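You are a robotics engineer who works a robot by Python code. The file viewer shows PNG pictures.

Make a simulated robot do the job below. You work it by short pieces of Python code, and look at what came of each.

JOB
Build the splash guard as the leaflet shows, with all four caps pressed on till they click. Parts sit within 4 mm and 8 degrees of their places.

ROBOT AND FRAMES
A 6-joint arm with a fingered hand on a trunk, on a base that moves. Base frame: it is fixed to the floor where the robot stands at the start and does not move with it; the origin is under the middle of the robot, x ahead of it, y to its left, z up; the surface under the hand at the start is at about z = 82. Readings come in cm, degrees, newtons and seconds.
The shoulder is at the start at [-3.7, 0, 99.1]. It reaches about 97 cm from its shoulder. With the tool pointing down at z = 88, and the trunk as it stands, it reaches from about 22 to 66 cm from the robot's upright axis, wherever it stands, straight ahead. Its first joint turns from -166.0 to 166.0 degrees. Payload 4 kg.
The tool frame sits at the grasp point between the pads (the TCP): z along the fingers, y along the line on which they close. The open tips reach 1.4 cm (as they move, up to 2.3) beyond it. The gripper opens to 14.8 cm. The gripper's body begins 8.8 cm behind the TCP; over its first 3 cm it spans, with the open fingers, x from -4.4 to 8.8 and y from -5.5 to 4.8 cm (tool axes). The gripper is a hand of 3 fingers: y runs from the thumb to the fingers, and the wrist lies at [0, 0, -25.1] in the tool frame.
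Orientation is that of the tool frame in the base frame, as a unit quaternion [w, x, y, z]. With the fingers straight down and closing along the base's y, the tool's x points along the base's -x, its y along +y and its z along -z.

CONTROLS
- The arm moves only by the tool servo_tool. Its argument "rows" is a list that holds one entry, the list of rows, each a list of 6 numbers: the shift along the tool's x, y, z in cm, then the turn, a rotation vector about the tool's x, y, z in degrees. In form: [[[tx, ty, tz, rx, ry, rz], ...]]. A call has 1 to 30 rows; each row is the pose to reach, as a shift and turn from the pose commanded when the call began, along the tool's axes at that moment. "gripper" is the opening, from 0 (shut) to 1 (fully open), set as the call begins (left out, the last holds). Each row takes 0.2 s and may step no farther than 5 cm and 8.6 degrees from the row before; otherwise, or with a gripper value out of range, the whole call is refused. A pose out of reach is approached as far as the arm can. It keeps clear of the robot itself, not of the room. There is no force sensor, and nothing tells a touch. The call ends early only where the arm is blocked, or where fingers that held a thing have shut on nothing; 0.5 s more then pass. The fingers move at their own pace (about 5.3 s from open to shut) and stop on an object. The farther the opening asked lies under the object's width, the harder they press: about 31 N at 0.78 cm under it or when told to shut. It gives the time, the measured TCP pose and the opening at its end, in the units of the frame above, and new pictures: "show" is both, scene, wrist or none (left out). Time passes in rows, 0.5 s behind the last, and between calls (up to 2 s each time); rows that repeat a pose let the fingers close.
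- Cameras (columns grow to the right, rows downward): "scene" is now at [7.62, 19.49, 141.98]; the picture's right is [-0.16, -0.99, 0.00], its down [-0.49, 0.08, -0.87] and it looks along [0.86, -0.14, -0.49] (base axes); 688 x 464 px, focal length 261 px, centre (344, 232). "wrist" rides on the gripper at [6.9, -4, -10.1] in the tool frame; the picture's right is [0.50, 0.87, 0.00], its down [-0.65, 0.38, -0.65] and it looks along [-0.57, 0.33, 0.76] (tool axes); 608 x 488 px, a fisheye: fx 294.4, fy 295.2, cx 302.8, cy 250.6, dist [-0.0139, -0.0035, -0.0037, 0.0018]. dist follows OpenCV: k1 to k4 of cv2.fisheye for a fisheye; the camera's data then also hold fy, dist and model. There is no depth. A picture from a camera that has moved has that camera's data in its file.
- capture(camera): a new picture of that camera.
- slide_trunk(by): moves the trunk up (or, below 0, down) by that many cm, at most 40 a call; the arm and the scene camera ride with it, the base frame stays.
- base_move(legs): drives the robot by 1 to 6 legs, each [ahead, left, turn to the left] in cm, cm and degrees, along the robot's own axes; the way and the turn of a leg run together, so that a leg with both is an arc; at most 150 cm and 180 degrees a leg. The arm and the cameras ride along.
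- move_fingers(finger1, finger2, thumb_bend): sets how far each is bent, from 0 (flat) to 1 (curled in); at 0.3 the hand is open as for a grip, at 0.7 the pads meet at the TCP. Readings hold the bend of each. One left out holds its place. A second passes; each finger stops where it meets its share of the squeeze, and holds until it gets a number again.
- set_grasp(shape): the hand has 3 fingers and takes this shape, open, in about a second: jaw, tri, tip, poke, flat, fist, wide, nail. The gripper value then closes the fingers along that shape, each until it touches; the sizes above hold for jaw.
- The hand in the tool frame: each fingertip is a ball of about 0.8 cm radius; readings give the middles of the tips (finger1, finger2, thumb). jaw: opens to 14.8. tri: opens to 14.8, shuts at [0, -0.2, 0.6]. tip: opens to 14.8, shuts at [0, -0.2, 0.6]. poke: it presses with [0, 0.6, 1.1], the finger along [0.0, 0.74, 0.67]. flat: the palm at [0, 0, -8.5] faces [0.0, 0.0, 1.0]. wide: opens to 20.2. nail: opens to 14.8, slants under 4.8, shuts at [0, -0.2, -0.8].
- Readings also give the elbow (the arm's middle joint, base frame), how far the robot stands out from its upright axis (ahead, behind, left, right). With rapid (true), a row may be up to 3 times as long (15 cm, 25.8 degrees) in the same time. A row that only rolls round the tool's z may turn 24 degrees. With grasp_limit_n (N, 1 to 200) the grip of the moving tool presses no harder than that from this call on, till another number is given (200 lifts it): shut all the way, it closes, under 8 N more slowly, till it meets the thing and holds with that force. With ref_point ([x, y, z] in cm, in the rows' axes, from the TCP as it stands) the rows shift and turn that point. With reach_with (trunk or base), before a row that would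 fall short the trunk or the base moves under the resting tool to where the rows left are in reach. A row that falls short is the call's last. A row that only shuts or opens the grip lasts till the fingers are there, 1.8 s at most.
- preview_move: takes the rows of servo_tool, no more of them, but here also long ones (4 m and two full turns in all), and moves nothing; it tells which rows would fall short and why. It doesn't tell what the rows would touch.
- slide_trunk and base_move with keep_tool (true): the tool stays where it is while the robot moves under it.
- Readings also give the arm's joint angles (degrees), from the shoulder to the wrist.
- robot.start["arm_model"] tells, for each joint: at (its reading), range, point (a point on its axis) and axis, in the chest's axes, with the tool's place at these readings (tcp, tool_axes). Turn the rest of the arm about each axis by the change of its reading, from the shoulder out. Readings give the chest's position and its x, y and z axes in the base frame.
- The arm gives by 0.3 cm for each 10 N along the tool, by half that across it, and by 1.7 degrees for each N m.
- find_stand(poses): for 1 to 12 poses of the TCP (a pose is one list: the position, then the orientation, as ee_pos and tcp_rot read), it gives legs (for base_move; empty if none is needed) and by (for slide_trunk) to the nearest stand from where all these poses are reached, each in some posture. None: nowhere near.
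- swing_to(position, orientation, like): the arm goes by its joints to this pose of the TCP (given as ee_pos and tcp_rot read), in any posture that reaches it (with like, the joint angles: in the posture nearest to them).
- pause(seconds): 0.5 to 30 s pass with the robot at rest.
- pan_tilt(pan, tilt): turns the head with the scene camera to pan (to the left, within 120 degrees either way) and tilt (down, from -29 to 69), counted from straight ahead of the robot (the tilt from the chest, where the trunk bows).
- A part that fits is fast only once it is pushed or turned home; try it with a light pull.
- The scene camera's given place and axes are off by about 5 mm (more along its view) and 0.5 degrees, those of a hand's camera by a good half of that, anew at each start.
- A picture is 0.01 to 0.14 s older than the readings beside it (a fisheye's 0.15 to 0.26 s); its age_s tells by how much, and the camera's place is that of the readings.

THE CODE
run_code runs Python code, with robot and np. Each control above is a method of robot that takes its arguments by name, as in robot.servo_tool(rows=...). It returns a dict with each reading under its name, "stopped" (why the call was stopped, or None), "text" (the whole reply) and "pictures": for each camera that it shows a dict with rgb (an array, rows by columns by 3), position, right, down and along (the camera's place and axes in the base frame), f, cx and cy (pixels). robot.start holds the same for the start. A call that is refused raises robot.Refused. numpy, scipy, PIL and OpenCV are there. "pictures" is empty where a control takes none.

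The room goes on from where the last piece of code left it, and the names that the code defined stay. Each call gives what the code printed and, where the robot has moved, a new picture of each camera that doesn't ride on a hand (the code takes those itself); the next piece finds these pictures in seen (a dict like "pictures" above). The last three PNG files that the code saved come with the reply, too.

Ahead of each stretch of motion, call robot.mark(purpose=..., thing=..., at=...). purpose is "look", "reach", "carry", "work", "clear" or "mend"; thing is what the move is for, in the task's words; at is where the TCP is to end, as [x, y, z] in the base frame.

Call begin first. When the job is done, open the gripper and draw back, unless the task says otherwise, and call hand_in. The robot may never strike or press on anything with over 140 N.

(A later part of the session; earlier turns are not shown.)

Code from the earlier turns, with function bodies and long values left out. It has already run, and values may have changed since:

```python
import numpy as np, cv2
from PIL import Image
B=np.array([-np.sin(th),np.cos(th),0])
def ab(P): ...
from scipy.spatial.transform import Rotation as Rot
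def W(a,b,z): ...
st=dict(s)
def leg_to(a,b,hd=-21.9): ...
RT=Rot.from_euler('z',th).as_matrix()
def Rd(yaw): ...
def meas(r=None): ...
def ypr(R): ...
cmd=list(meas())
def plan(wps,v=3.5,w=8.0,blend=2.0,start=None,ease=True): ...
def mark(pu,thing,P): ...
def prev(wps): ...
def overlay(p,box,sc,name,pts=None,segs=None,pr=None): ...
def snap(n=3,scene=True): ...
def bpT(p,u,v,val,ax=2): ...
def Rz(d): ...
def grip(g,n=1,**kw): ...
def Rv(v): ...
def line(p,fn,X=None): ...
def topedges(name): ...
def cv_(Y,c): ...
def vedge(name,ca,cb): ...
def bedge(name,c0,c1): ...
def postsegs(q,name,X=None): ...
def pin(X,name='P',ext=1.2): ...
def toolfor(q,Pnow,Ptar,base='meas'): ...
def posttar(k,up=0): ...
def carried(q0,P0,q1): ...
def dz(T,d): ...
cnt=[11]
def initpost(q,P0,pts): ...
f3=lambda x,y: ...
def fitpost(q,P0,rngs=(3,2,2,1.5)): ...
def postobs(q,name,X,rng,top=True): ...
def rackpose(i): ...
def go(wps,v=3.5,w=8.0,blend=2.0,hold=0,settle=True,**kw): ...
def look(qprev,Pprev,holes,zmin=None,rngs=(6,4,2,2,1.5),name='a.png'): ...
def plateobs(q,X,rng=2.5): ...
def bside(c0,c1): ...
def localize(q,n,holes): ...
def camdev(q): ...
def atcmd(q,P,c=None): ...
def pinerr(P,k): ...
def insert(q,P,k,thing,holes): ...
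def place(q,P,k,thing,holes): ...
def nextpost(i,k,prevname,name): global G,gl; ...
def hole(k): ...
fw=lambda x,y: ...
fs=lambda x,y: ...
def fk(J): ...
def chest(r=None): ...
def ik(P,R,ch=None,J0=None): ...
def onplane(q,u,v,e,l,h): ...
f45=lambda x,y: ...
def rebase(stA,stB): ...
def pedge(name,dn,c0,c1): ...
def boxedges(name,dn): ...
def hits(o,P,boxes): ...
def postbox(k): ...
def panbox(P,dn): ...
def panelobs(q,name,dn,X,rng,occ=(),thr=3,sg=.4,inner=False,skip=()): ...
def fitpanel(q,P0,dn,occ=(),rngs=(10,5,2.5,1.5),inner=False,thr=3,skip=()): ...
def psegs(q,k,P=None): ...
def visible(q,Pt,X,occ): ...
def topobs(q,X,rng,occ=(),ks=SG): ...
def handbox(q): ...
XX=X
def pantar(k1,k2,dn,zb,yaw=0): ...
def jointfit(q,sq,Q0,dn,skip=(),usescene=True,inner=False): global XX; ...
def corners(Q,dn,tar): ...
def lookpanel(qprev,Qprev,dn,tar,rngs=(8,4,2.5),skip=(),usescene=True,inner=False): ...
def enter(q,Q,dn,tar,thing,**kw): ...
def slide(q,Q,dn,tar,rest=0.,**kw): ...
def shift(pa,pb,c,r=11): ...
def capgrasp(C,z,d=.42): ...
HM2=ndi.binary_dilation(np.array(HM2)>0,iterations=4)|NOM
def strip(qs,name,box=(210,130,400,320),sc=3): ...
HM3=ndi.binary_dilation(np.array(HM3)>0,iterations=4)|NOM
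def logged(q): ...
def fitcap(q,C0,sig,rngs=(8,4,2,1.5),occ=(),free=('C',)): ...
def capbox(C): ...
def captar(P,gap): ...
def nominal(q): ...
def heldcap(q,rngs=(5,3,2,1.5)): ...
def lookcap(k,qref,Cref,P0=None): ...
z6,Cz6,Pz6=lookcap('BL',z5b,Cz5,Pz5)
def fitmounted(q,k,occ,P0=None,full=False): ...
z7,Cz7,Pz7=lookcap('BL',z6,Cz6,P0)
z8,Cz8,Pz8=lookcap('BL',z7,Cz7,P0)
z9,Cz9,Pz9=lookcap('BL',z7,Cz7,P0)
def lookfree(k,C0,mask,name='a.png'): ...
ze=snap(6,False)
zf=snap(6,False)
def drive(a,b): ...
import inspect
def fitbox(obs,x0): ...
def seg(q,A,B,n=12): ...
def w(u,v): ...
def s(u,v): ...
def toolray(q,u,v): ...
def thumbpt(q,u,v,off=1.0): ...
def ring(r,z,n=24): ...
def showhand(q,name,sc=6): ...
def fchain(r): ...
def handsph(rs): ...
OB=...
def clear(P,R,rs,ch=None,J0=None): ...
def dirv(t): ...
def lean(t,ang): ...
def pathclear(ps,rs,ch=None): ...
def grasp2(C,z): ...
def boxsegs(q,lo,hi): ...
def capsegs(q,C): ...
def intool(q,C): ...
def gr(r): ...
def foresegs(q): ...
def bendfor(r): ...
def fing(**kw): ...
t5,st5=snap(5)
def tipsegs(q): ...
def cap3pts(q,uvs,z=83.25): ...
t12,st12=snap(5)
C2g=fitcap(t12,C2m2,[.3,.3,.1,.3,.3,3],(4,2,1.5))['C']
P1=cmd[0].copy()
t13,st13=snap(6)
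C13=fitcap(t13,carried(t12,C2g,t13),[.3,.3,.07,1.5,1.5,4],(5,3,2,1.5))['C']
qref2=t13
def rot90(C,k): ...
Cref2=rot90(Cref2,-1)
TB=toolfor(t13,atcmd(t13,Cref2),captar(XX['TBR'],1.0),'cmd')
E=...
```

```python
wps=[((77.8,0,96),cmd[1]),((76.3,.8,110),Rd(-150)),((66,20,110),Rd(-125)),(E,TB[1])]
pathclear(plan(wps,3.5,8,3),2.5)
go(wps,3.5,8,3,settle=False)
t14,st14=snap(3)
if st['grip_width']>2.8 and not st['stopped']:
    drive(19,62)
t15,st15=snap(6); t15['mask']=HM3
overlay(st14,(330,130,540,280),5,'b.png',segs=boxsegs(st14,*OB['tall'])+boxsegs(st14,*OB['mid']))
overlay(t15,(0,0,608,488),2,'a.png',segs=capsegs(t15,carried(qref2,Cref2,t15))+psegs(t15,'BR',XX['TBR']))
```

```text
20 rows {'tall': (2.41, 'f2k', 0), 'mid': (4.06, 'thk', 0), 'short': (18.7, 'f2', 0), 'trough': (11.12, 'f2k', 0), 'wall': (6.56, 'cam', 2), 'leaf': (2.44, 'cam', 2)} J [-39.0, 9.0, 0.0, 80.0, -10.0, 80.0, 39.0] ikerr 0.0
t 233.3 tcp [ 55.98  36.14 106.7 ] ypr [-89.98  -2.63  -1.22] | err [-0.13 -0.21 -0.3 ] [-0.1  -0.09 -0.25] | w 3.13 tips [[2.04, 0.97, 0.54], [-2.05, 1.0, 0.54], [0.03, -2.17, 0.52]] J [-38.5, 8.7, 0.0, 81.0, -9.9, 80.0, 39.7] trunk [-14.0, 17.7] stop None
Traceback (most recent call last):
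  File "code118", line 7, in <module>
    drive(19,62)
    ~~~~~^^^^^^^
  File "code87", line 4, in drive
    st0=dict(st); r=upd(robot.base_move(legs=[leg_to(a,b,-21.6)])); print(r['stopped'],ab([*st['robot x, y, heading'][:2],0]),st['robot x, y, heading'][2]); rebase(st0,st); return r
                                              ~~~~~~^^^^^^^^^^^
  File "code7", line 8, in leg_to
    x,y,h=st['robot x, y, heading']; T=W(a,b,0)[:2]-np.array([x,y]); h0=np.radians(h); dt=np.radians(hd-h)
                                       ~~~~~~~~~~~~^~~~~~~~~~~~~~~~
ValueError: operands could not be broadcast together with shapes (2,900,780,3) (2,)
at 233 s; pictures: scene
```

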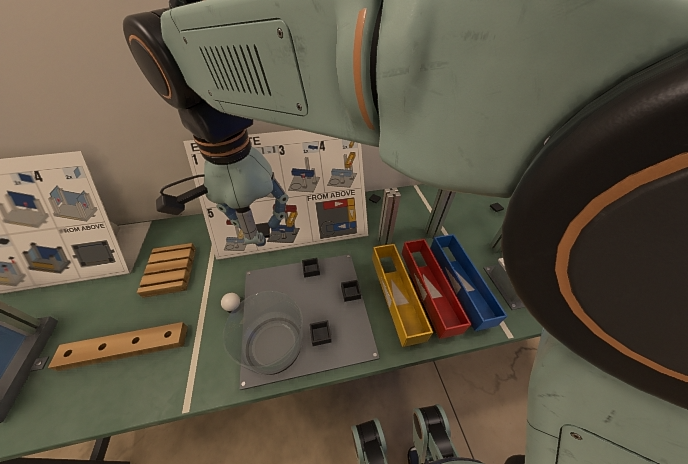

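```python
import types,dis
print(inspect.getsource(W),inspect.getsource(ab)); print(B)
A=RT[:,0].copy(); print(A,W(10,20,3),RT@[10,20,3],ab(W(10,20,3)))
def gl(code):
    o={i.argval for i in dis.get_instructions(code) if i.opname=='LOAD_GLOBAL'}
    for c in code.co_consts:
        if isinstance(c,types.CodeType): o|=gl(c)
    return o
todo=['go','drive','fitcap','lookcap','lookfree','toolfor','atcmd','snap','grip','carried','camdev','dz','prev','mark','strip']; done=set(); vars_=set()
while todo:
    n_=todo.pop()
    if n_ in done or n_ not in globals(): continue
    done.add(n_); v_=globals()[n_]
    if isinstance(v_,types.FunctionType) and v_.__globals__ is globals(): todo+=list(gl(v_.__code__)); print(n_,v_.__code__.co_filename,end='; ')
    else: vars_.add(n_)
print(vars_)
```

```text
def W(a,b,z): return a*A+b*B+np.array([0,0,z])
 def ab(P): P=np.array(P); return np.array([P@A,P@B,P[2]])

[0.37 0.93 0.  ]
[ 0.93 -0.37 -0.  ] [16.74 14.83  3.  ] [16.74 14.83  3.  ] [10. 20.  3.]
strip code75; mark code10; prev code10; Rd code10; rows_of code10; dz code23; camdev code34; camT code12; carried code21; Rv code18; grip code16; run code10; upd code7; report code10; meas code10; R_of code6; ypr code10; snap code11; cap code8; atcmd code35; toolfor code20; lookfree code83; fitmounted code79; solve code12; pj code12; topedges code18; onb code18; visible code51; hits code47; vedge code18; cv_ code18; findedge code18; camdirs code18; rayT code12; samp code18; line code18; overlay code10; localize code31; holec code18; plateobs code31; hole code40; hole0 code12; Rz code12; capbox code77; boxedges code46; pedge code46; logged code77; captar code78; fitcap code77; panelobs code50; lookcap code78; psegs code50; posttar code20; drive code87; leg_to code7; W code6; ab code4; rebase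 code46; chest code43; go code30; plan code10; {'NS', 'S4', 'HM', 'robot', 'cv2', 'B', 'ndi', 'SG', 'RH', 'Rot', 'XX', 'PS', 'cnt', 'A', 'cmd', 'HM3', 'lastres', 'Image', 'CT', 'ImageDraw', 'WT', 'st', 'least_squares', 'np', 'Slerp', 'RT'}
at 233 s; pictures: none, as the robot has not moved
```

```python
print(leg_to(19,62,-21.6))
drive(19,62)
t15,st15=snap(6); t15['mask']=HM3
overlay(st14,(330,130,540,280),5,'b.png',segs=boxsegs(st14,*OB['tall'])+boxsegs(st14,*OB['mid']))
overlay(t15,(0,0,608,488),2,'a.png',segs=capsegs(t15,carried(qref2,Cref2,t15))+psegs(t15,'BR',XX['TBR']))
```

```text
[2.358645348538568, 52.642979864193585, 0.09999999999999787]
None [19.05 62.21  0.  ] -21.4
cmd [ 58.28  89.42 107.  ] [-89.88  -2.54  -0.98] meas [ 58.23  89.11 106.75] [-90.14  -2.53  -1.16]
at 239 s; pictures: scene, b.png, a.png
```

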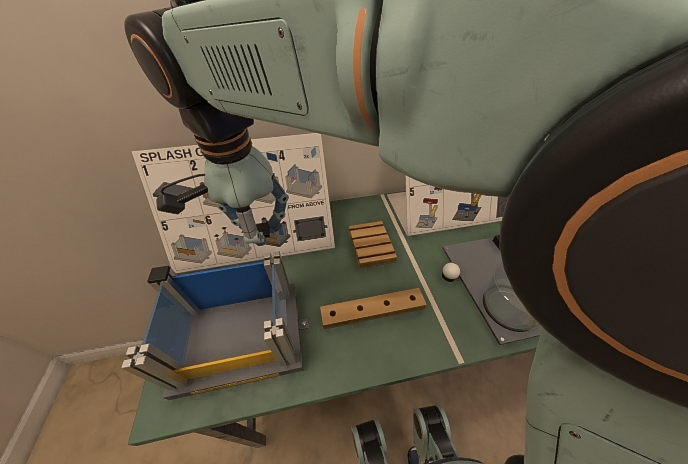

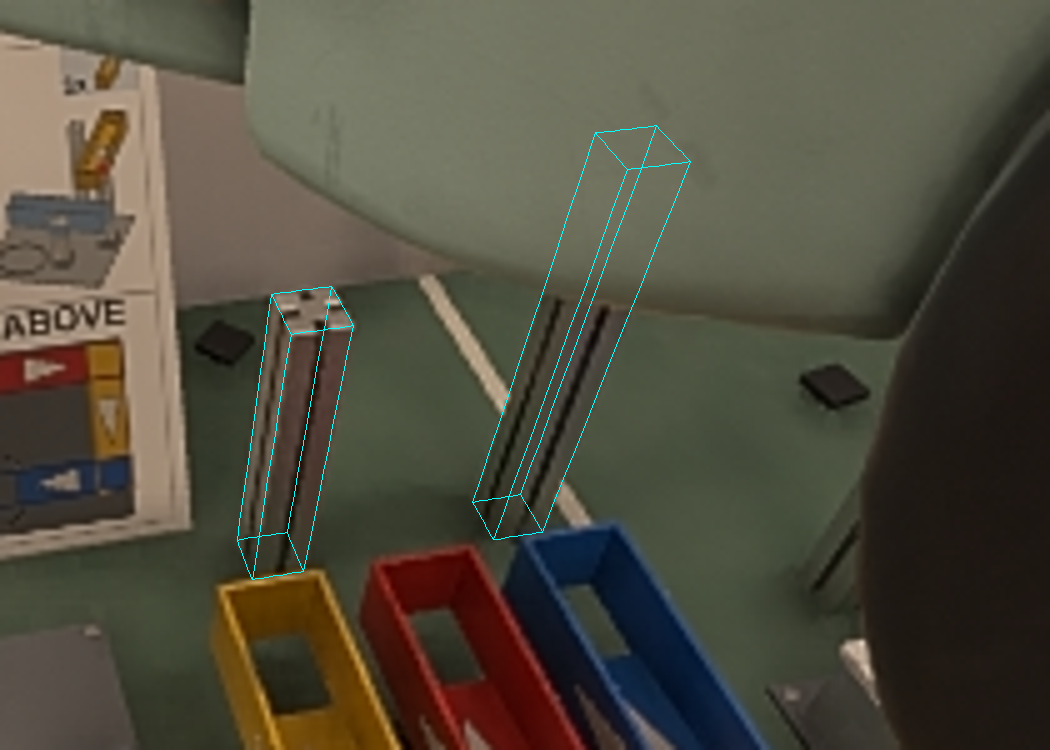

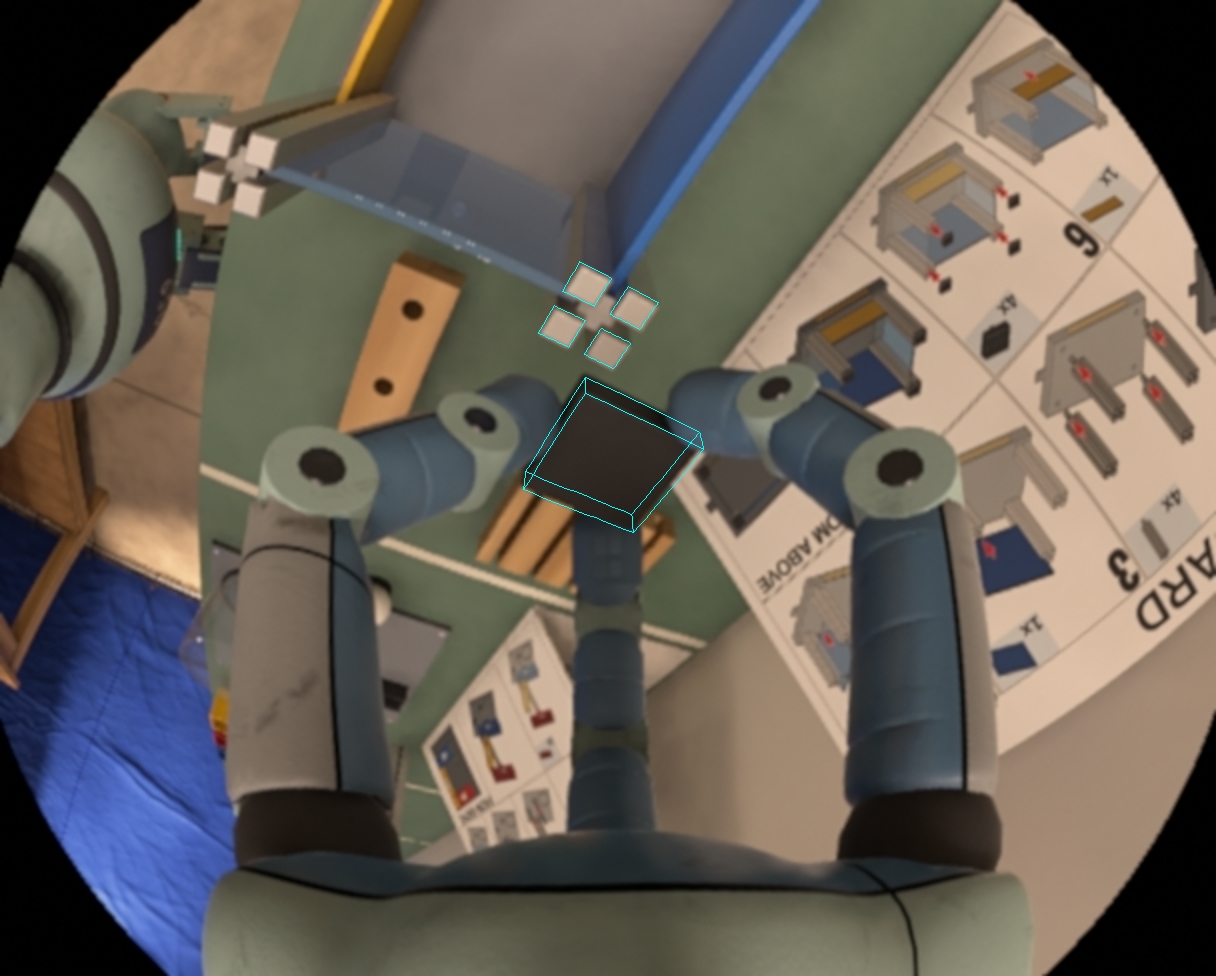

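```python
def lookhigh(q,k,qref,Cref):
    cnt[0]+=1; q['mask']=HM3; localize(q,'w%d'%cnt[0],[])
    Cr=carried(qref,Cref,q); print('rigid',Cr); C=fitcap(q,Cr,[.2,.2,.07,1,1,3],(4,2,1.5))['C']; P=fitmounted(q,k,[capbox(C)],None,full=True); intool(q,C); print('camdev',camdev(q))
    overlay(logged(q),(230,115,380,280),6,'a.png',pts=q['_cp']+q['_pts'],segs=capsegs(q,C)+psegs(q,k,P)); return C,P
C15,P15=lookhigh(t15,'BR',qref2,Cref2)
TB=toolfor(t15,atcmd(t15,C15),captar(atcmd(t15,P15),1.0),'cmd'); print(TB[0],ypr(TB[1]))
```

```text
[] [] n [0. 0. 0. 0. 0. 0.]
rigid [ 58.29  89.15 106.48  -0.12  -0.04   0.17]
rms [None, 0.37, 0.37]
  C [ 58.23  89.16 106.42  -0.24  -0.28  -0.12] +- [0.02 0.03 0.04 0.49 0.58 0.38]
rms [None, 0.9, 0.87]
  P [58.25 88.83 98.27  0.51  0.1  -0.52] +- [0.01 0.02 0.04 0.35 0.26 0.29]
cap in tool [ 0.   -0.12  0.32] tips in cap frame [[1.07, 2.05, -0.23], [1.17, -2.05, -0.06], [-2.04, 0.02, -0.28]]
camdev [ 0.05 -0.25 -0.26 -0.12 -0.04 -0.16]
[ 58.31  89.1  100.45] [-90.28  -2.3   -0.87]
at 239 s; pictures: a.png
```

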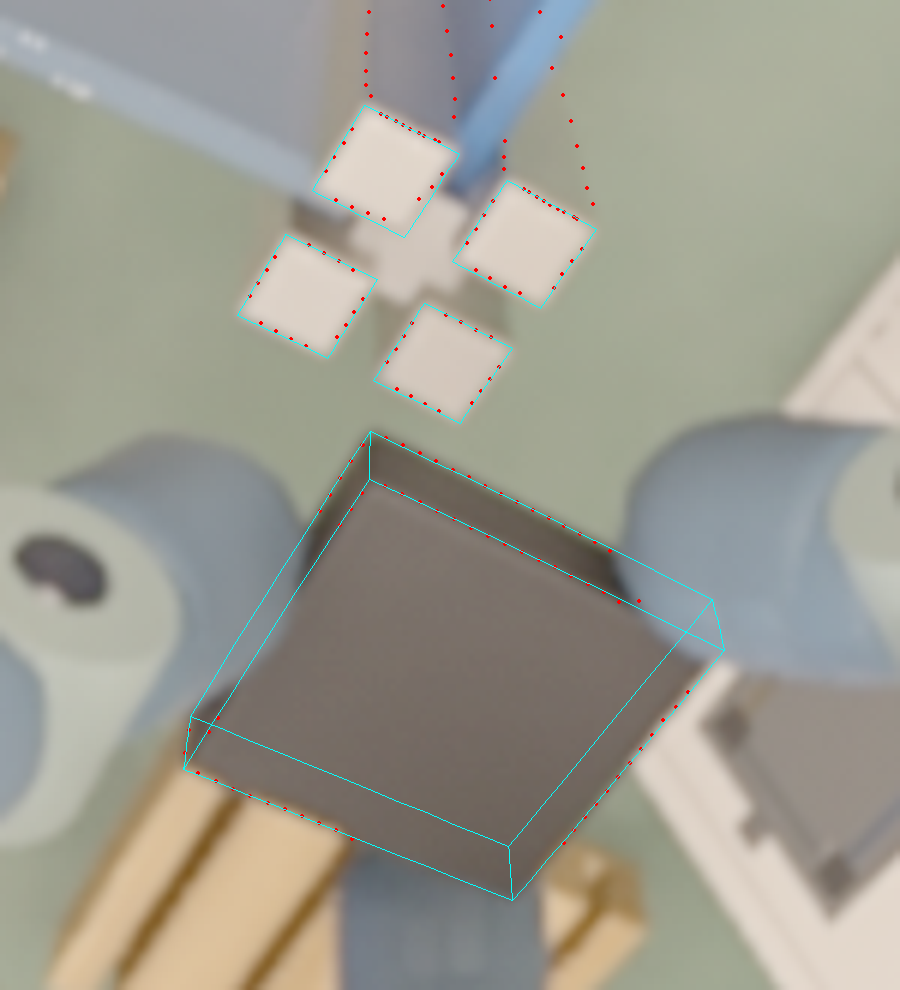

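```python
TB=(TB[0],Rz(.2)@TB[1])
go([TB],2.0,hold=1)
t16,C16,P16=lookcap('BR',t15,C15,np.r_[P15[:3],0,0,0]); print(camdev(t16))
```

```text
t 240.4 tcp [ 58.37  88.89 100.17] ypr [-90.14  -2.53  -1.16] | err [ 0.06 -0.22 -0.28] [-0.07 -0.23 -0.3 ] | w 3.11 tips [[2.05, 0.94, 0.57], [-2.05, 1.04, 0.46], [0.03, -2.17, 0.52]] J [-37.0, 10.0, 0.0, 90.0, -10.0, 69.6, 40.0] trunk [-14.0, 17.7] stop None
[] [] n [0. 0. 0. 0. 0. 0.]
rigid [58.21 88.91 99.84 -0.18 -0.31 -0.1 ]
rms [None, 0.48, 0.27]
  C [58.18 88.94 99.89 -0.06 -0.42 -0.12] +- [0.02 0.03 0.04 0.48 0.58 0.4 ]
rms [None, 0.77, 0.91]
  P [58.16 88.93 98.25 -0.21 -0.15 -1.39] +- [0.02 0.02 0.04 0.33 0.24 0.51]
cap-post [ 0.02  0.01  1.04 -0.06 -0.42  1.26] rigid [ 0.05 -0.02  0.99 -0.18 -0.31  1.29]
[ 0.01 -0.19 -0.28 -0.19 -0.31  0.06]
at 240 s; pictures: scene, a.png
```

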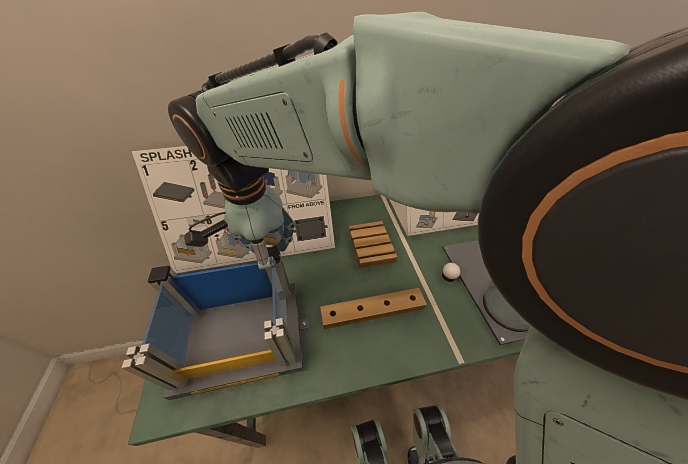

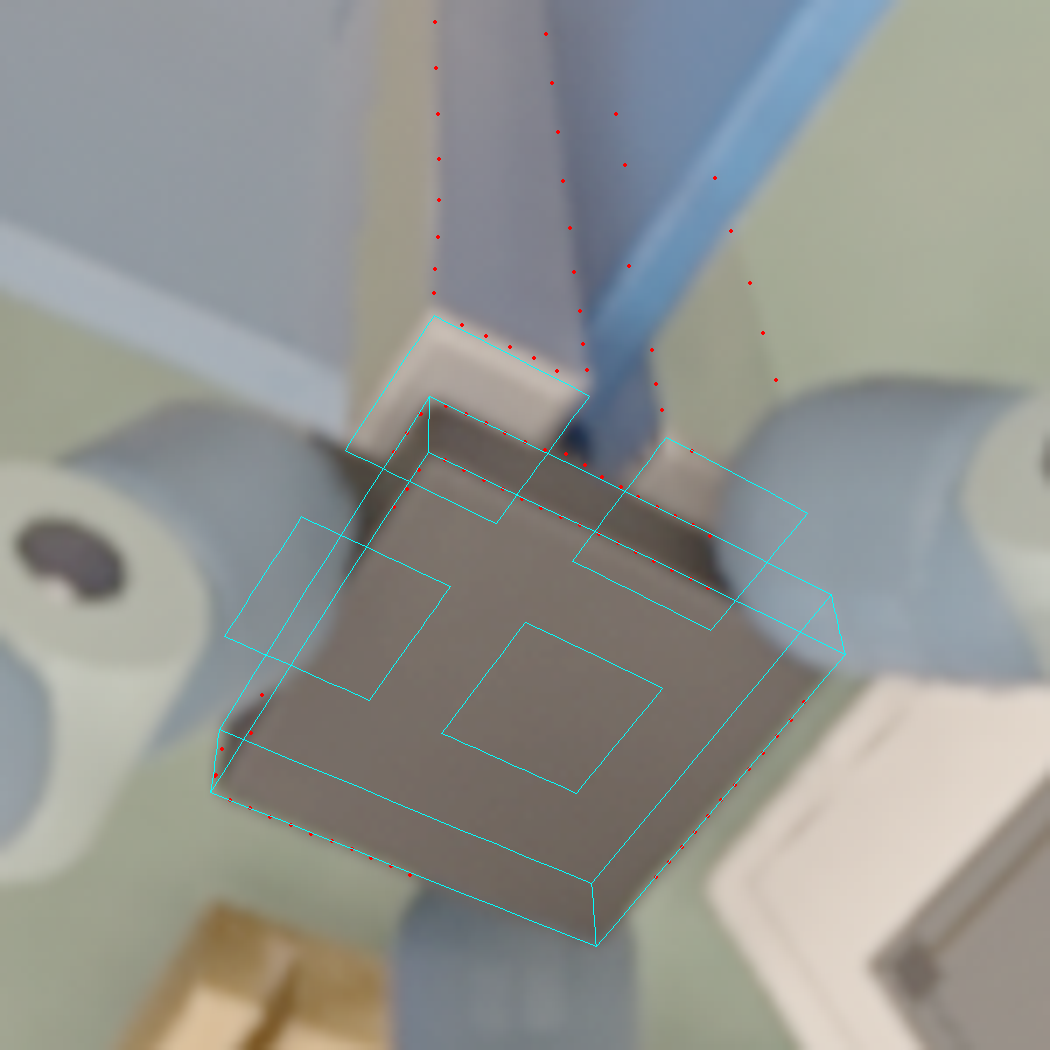

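```python
T=(cmd[0]+[-.03,0,-.9],Rz(-.4)@Rv([0,.2,0])@cmd[1])
go([T],.4,hold=1)
t17,C17,P17=lookcap('BR',t16,C16,np.r_[P16[:3],0,0,-.5]); print(camdev(t17)); intool(t17,C17)
```

```text
t 241.9 tcp [58.1  88.92 99.31] ypr [-90.45  -2.09  -1.01] | err [-0.18 -0.19 -0.24] [ 0.02  0.01 -0.13] | w 3.11 tips [[2.05, 0.94, 0.57], [-2.05, 1.04, 0.46], [0.03, -2.17, 0.52]] J [-36.8, 10.4, 0.0, 90.7, -9.6, 68.8, 40.3] trunk [-14.0, 17.7] stop None
[] [] n [0. 0. 0. 0. 0. 0.]
rigid [58.1  88.85 99.18 -0.    0.07 -0.69]
rms [None, 0.41, 0.1]
  C [58.12 88.83 99.19  0.06  0.24 -0.45] +- [0.02 0.02 0.04 0.47 0.58 0.38]
rms [None, 0.53, 0.34]
  P [58.17 88.81 98.26  0.11 -0.16 -0.29] +- [0.02 0.02 0.04 0.32 0.22 0.47]
cap-post [-0.04  0.02  0.33  0.06  0.24 -0.16] rigid [-0.06  0.04  0.33 -0.    0.07 -0.4 ]
[-0.03 -0.27 -0.08 -0.13 -0.03 -0.1 ]
cap in tool [ 0.   -0.13  0.27] tips in cap frame [[1.09, 2.04, -0.29], [1.17, -2.06, -0.1], [-2.03, 0.03, -0.33]]
at 242 s; pictures: scene, a.png
```

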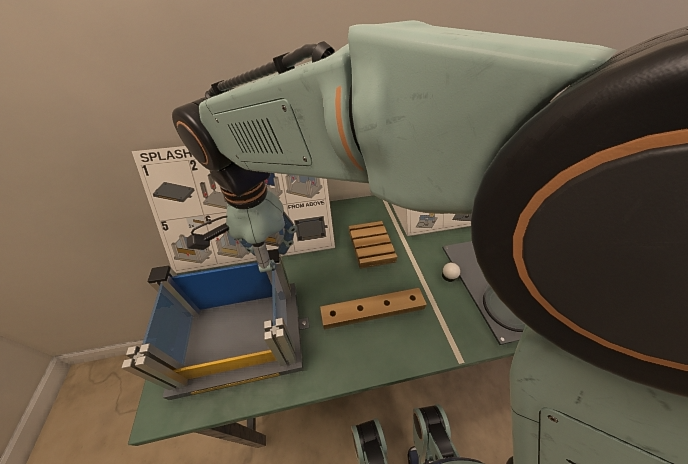

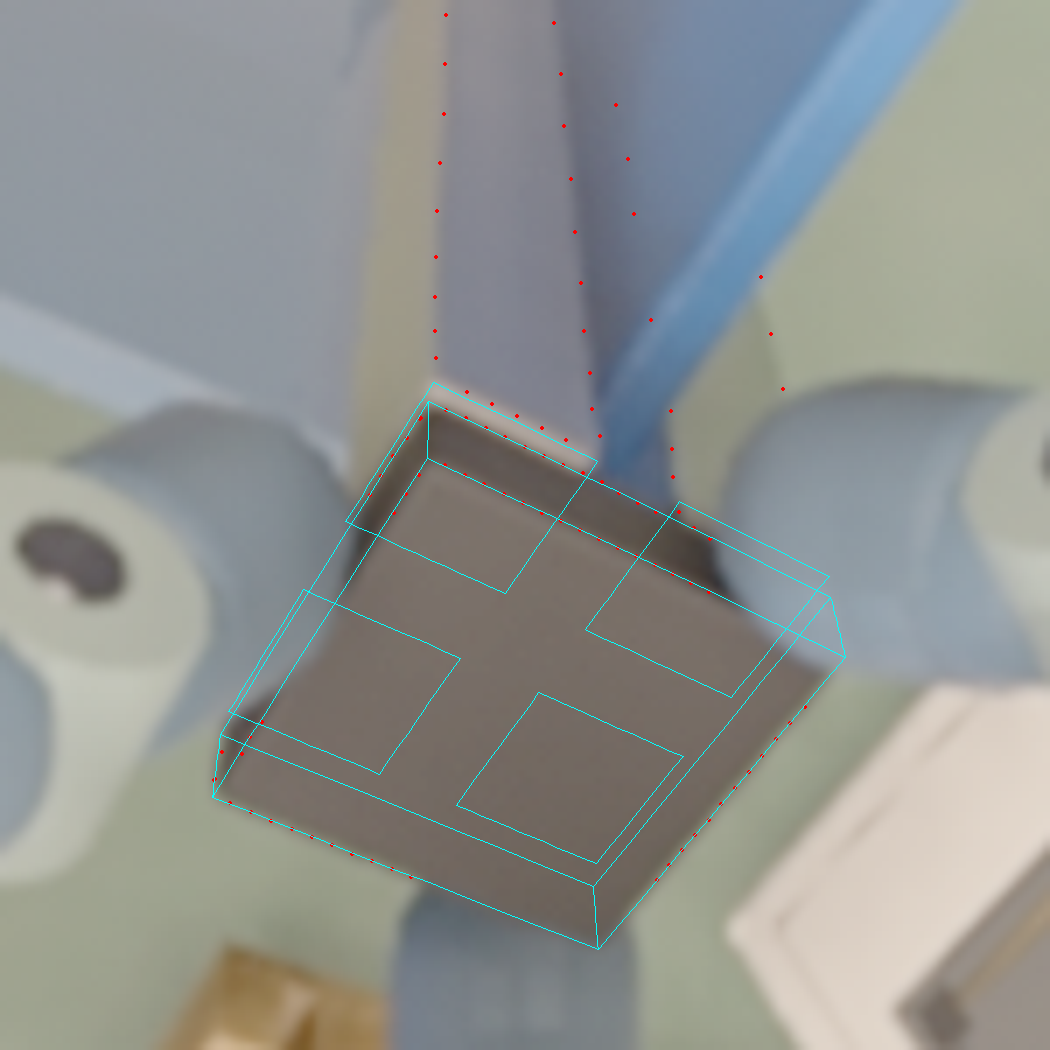

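```python
mark('work','second cap',cmd[0]-[0,0,.3])
Tseat=(cmd[0].copy(),cmd[1].copy())
go([(cmd[0]+[0,.03,-.8],None)],.3,hold=2,settle=False,grasp_limit_n=16)
t18,C18,P18=lookcap('BR',t17,C17,np.r_[P17[:3],0,0,-.4]); print(camdev(t18)); intool(t18,C18)
L_=[(v['st']['time_s'],k,round(v['cmd'][0][2],2),v['st']['grip_width']) for k,v in globals().items() if isinstance(v,dict) and 'rgb' in v and 'st' in v and 'cmd' in v and v['rgb'].shape[1]==608 and v['st']['time_s']>150]; print(sorted(L_))
```

```text
t 243.2 tcp [58.18 88.98 99.01] ypr [-90.55  -2.41  -0.95] | err [-0.1  -0.15  0.26] [-0.08 -0.31 -0.07] | w 3.28 tips [[2.01, 1.0, 0.47], [-2.05, 1.04, 0.46], [-0.03, -2.14, 0.32]] J [-36.7, 10.4, 0.0, 91.2, -9.7, 68.0, 40.4] trunk [-14.0, 17.7] stop None
[] [] n [0. 0. 0. 0. 0. 0.]
rigid [57.98 88.69 98.81  0.15 -0.06 -0.45]
rms [None, 0.44, 0.75]
  C [58.09 88.62 98.94  0.06  0.26 -0.96] +- [0.02 0.03 0.04 0.49 0.53 0.33]
rms [None, 0.43, 0.44]
  P [58.03 88.71 98.25 -0.09 -0.2  -0.64] +- [0.02 0.02 0.04 0.32 0.22 0.49]
cap-post [ 0.06 -0.09  0.09  0.06  0.26 -0.32] rigid [-0.05 -0.02 -0.04  0.15 -0.06  0.19]
[-0.18 -0.44  0.34 -0.03 -0.33 -0.11]
cap in tool [-0.07 -0.01  0.15] tips in cap frame [[1.01, 2.09, -0.31], [1.08, -1.97, -0.23], [-2.12, 0.03, -0.27]]
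[(151.3, 'y7', np.float64(101.15), 0.43), (153.8, 'y8', np.float64(89.0), 0.43), (161.6, 'z1', np.float64(86.2), 5.57), (163.2, 'z2', np.float64(83.54), 5.58), (164.8, 'z3', np.float64(83.54), 3.33), (166.1, 'z4', np.float64(85.94), 3.4), (171.1, 'z5', np.float64(101.03), 3.39), (171.1, 'z5b', np.float64(101.03), 3.39), (172.1, 'z6', np.float64(99.79), 3.46), (173.5, 'z7', np.float64(98.94), 3.36), (174.8, 'z8', np.float64(98.34), 3.52), (176.1, 'z9', np.float64(99.54), 3.41), (179.6, 'za', np.float64(101.6), 4.62), (182.1, 'zb', np.float64(101.6), 0.28), (183.7, 'zc', np.float64(98.7), 0.0), (185.6, 'zd', np.float64(101.6), 0.05), (189.3, 'ze', np.float64(99.45), 3.47), (190.9, 'q_', np.float64(100.0), 3.33), (190.9, 'zf', np.float64(100.0), 3.33), (196.7, 't1', np.float64(106.0), 5.56), (203.4, 't2', np.float64(106.0), 5.56), (208.2, 't3', np.float64(89.0), 5.53), (210.6, 't4', np.float64(83.5), 5.54), (210.6, 't4b', np.float64(83.5), 5.54), (214.8, 't5', np.float64(85.6), 4.66), (216.7, 't6', np.float64(84.38), 4.64), (217.8, 't7', np.float64(84.38), 4.64), (217.8, 't8', np.float64(84.38), 4.64), (219.2, 't9', np.float64(84.42), 4.64), (220.7, 't10', np.float64(84.42), 4.67), (222.5, 't11', np.float64(85.52), 4.67), (225.5, 't12', np.float64(83.47), 5.59), (228.8, 'qref2', np.float64(86.47), 3.26), (228.8, 't13', np.float64(86.47), 3.26), (233.3, 't14', np.float64(107.0), 3.13), (238.6, 't15', np.float64(107.0), 3.12), (240.4, 't16', np.float64(100.45), 3.11), (241.9, 't17', np.float64(99.55), 3.11), (243.2, 't18', np.float64(98.75), 3.28)]
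at 243 s; pictures: scene, a.png
```

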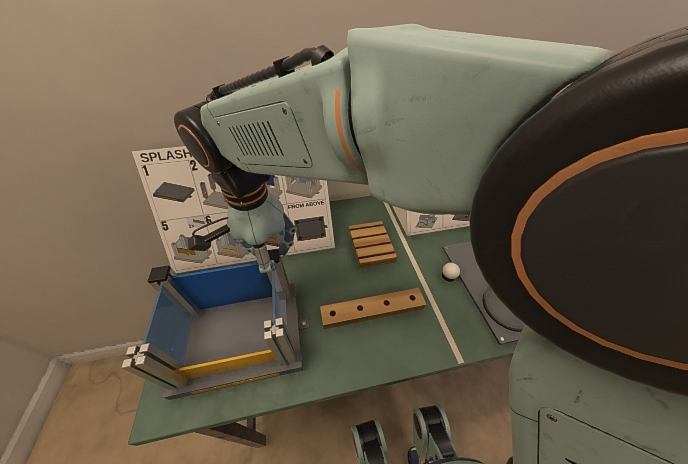

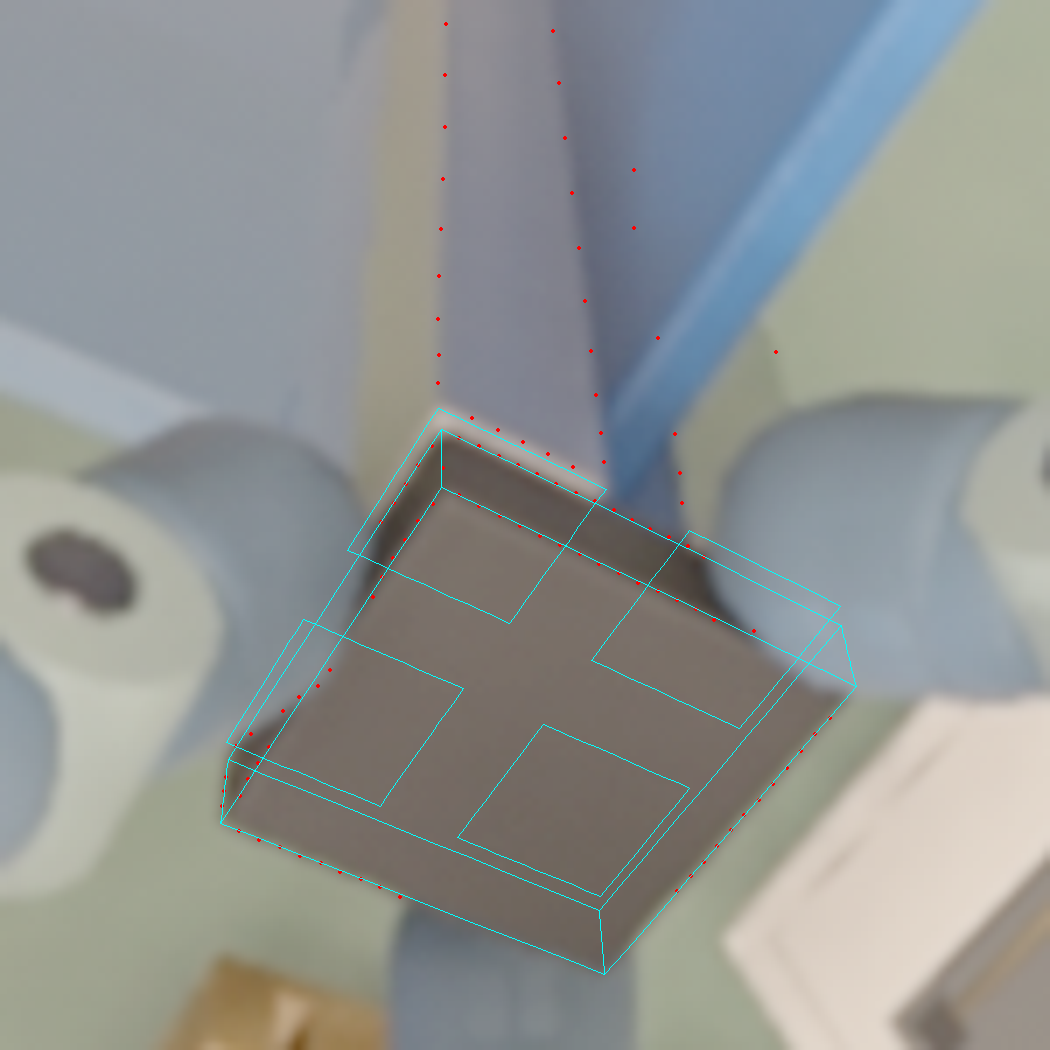

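```python
def tile(qs,name,box=(270,170,350,240),sc=6,n=4):
    ims=[np.array(Image.fromarray(logged(q_)['rgb']).crop(box).resize((int((box[2]-box[0])*sc),int((box[3]-box[1])*sc)),Image.BICUBIC)) for q_ in qs]
    while len(ims)%n: ims.append(ims[0]*0)
    Image.fromarray(np.vstack([np.hstack(ims[i:i+n]) for i in range(0,len(ims),n)])).save(name)
tile([z6,z7,z8,z9,ze,zf,t17,t18],'a.png')
for q_ in (z6,z7,z8,z9,ze,zf,t16,t17,t18): print((meas(q_['st'])[0]-q_['cmd'][0]).round(2),camdev(q_),q_['cmd'][0][2].round(2))
```

```text
[-0.   -0.11  0.13] [ 0.08 -0.08  0.15  0.04 -0.21 -0.3 ] 99.79
[-0.05 -0.07  0.16] [ 0.02 -0.08  0.31  0.29 -0.3   0.11] 98.94
[-0.09 -0.11  0.81] [ 0.09 -0.05  0.73 -0.06 -0.54 -0.23] 98.34
[-0.11 -0.08 -0.11] [ 0.09 -0.09 -0.03 -0.11 -0.02 -0.34] 99.54
[ 0.04 -0.08 -0.13] [ 0.13 -0.06 -0.07 -0.3  -0.22 -0.12] 99.45
[-0.02 -0.25 -0.04] [ 0.06 -0.23 -0.02 -0.21 -0.24 -0.11] 100.0
[ 0.06 -0.22 -0.28] [ 0.01 -0.19 -0.28 -0.19 -0.31  0.06] 100.45
[-0.18 -0.19 -0.24] [-0.03 -0.27 -0.08 -0.13 -0.03 -0.1 ] 99.55
[-0.1  -0.15  0.26] [-0.18 -0.44  0.34 -0.03 -0.33 -0.11] 98.75
at 243 s; pictures: a.png
```

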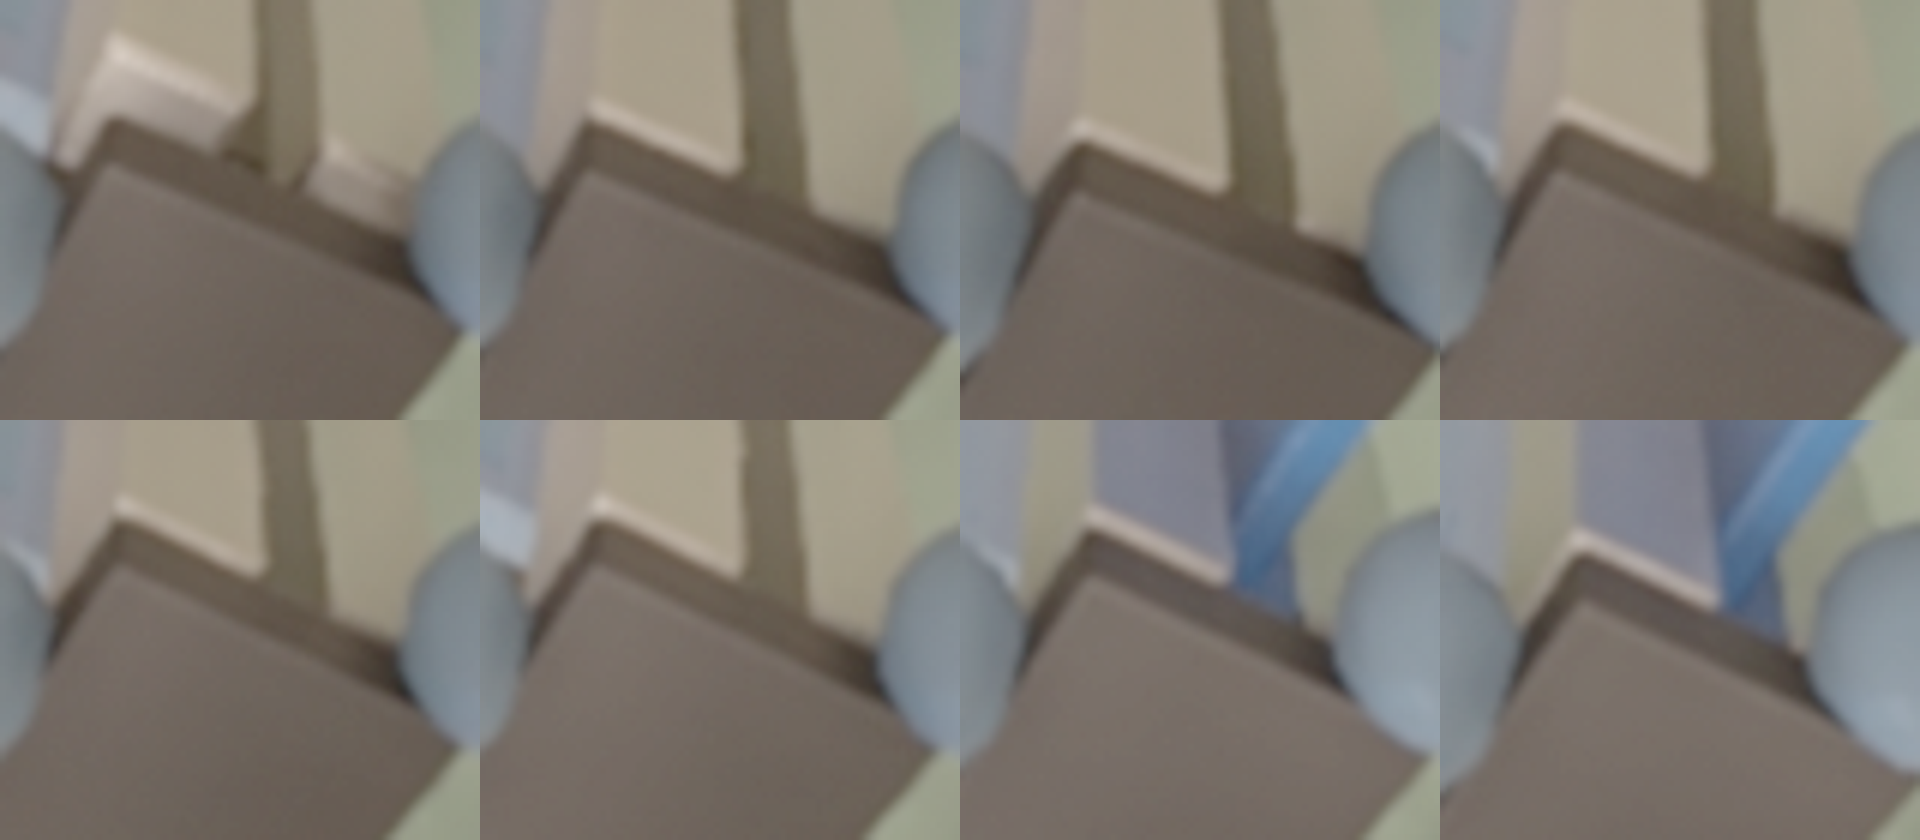

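```python
go([(cmd[0]+[0,0,-.38],None)],.2,hold=1,settle=False)
t19=snap(4,False)
go([(Tseat[0]+[0,.03,.55],None)],.45,hold=1,settle=False,grasp_limit_n=10)
t20,C20,P20=lookcap('BR',t17,C17,np.r_[P17[:2],P17[2]+.45,0,0,-.4]); print(camdev(t20)); intool(t20,C20)
tile([t16,t17,t19,t20],'b.png',box=(270,130,350,240))
```

```text
t 244.1 tcp [58.29 89.02 99.1 ] ypr [-90.64  -2.47  -0.86] | err [ 0.02 -0.12  0.73] [-0.17 -0.37  0.02] | w 3.3 tips [[2.01, 1.0, 0.47], [-2.05, 1.04, 0.46], [-0.03, -2.14, 0.32]] J [-36.7, 10.5, 0.0, 91.3, -9.7, 67.8, 40.4] trunk [-14.0, 17.7] stop None
t 245.4 tcp [58.22 88.93 99.83] ypr [-90.55  -2.09  -1.01] | err [-0.05 -0.2  -0.27] [-0.08  0.01 -0.13] | w 3.18 tips [[1.96, 1.0, 0.57], [-2.14, 1.11, 0.54], [0.03, -2.17, 0.52]] J [-36.8, 10.2, 0.0, 90.2, -9.6, 69.4, 40.2] trunk [-14.0, 17.7] stop None
[] [] n [0. 0. 0. 0. 0. 0.]
rigid [58.12 88.81 99.58  0.1   0.12 -0.36]
rms [None, 0.43, 0.21]
  C [58.18 88.78 99.57  0.44  0.23 -0.84] +- [0.02 0.03 0.04 0.49 0.54 0.36]
rms [None, 0.48, 0.27]
  P [58.19 88.79 98.72  0.   -0.14 -0.06] +- [0.02 0.02 0.04 0.31 0.22 0.46]
cap-post [-0.01 -0.01  0.26  0.44  0.23 -0.78] rigid [-0.08  0.02  0.27  0.1   0.12 -0.29]
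[-0.04 -0.33 -0.24 -0.08 -0.14 -0.01]
cap in tool [-0.03 -0.06  0.28] tips in cap frame [[1.06, 1.99, -0.29], [1.2, -2.11, -0.16], [-2.1, 0.04, -0.33]]
at 245 s; pictures: scene, a.png, b.png
```

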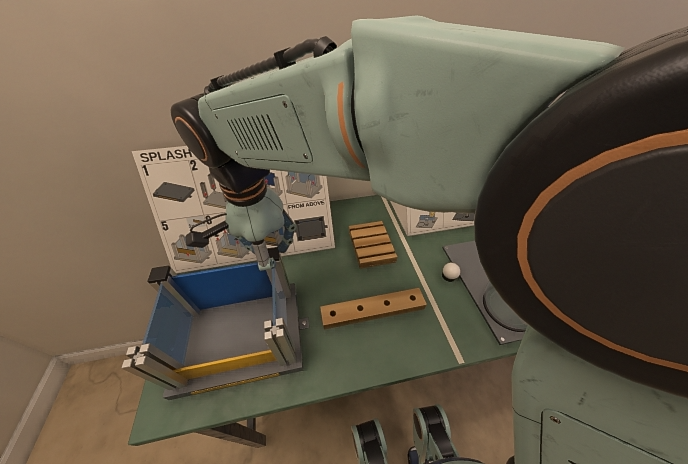

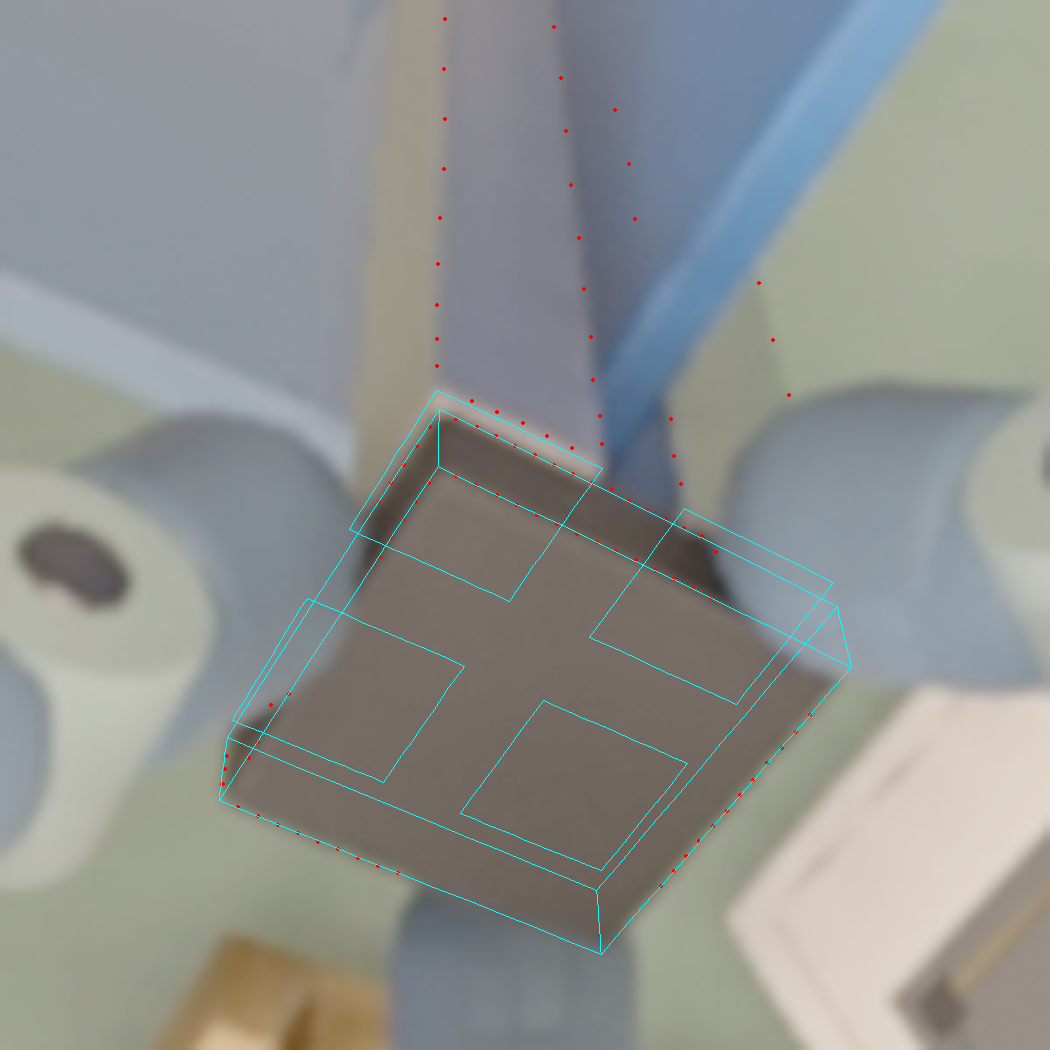

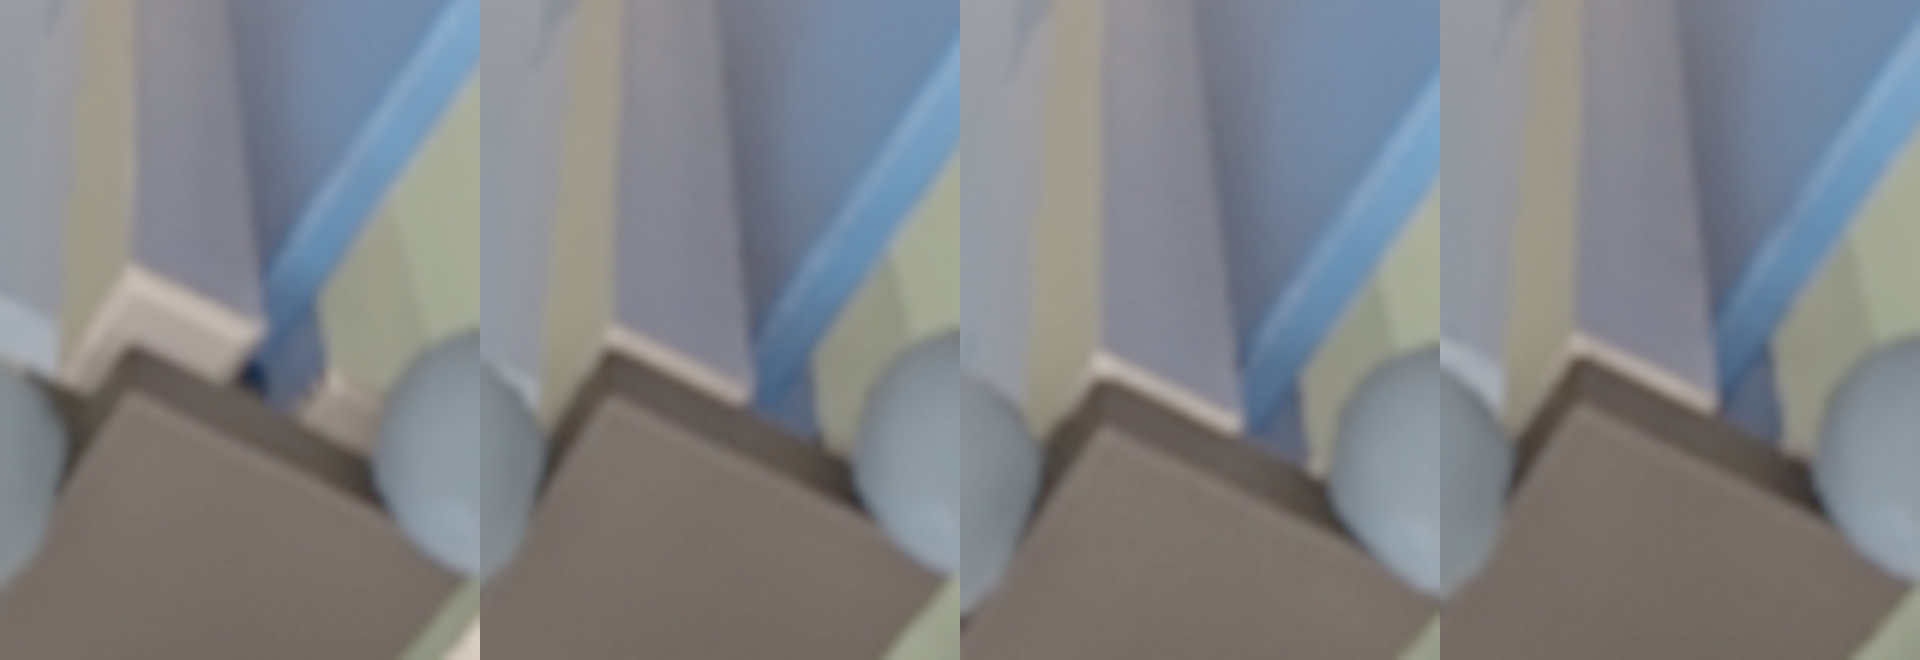

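```python
go([(Tseat[0]+[0,.03,-.33],None)],.35,settle=False)
t21=snap(4,False)
mark('clear','second cap',np.r_[cmd[0][:2],104])
go([(cmd[0]+[0,0,.2],None)],settle=False,gripper=.37,hold=3)
print(st['grip_width'])
t22,st22=snap(5)
tile([t17,t20,t21,t22],'b.png',box=(270,130,350,240))
C0=cap3pts(t5,[(735/2,48/2),(865/2,110/2),(905/2,5/2)]); print(C0); t5['mask']=HM2
print([bpT(t5,u/2,v/2,83.25).round(2) for u,v in((742,42),(865,110),(905,5))],[bpT(t5,u/2,v/2,82.15).round(2) for u,v in((995,0),(1055,190),(1082,450),(1060,720))])
overlay(logged(t5),(340,0,560,120),5,'a.png',segs=capsegs(t5,C0))
```

```text
t 246.5 tcp [58.2  88.86 99.27] ypr [-90.55  -2.09  -1.01] | err [-0.08 -0.28  0.05] [-0.08  0.01 -0.13] | w 3.17 tips [[2.06, 0.97, 0.47], [-2.14, 1.11, 0.54], [0.03, -2.17, 0.52]] J [-36.7, 10.3, 0.0, 91.1, -9.6, 68.3, 40.2] trunk [-14.0, 17.7] stop None
t 247.6 tcp [58.23 88.91 99.03] ypr [-90.55  -2.02  -1.1 ] | err [-0.04 -0.23 -0.39] [-0.08  0.07 -0.23] | w 5.53 tips [[3.13, 1.76, 0.57], [-3.09, 1.86, 0.61], [0.02, -3.48, 0.58]] J [-36.7, 10.5, 0.0, 91.0, -9.6, 68.4, 40.3] trunk [-14.0, 17.7] stop None
5.53
[86.17  5.39 83.25  0.    0.   39.37]
[array([84.33,  5.65, 83.25]), array([86.11,  3.25, 83.25]), array([88.22,  5.19, 83.25])] [array([91.55,  4.65, 82.15]), array([91.48, -0.88, 82.15]), array([ 91.47, -11.07,  82.15]), array([ 92.77, -40.27,  82.15])]
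at 248 s; pictures: scene, b.png, a.png
```

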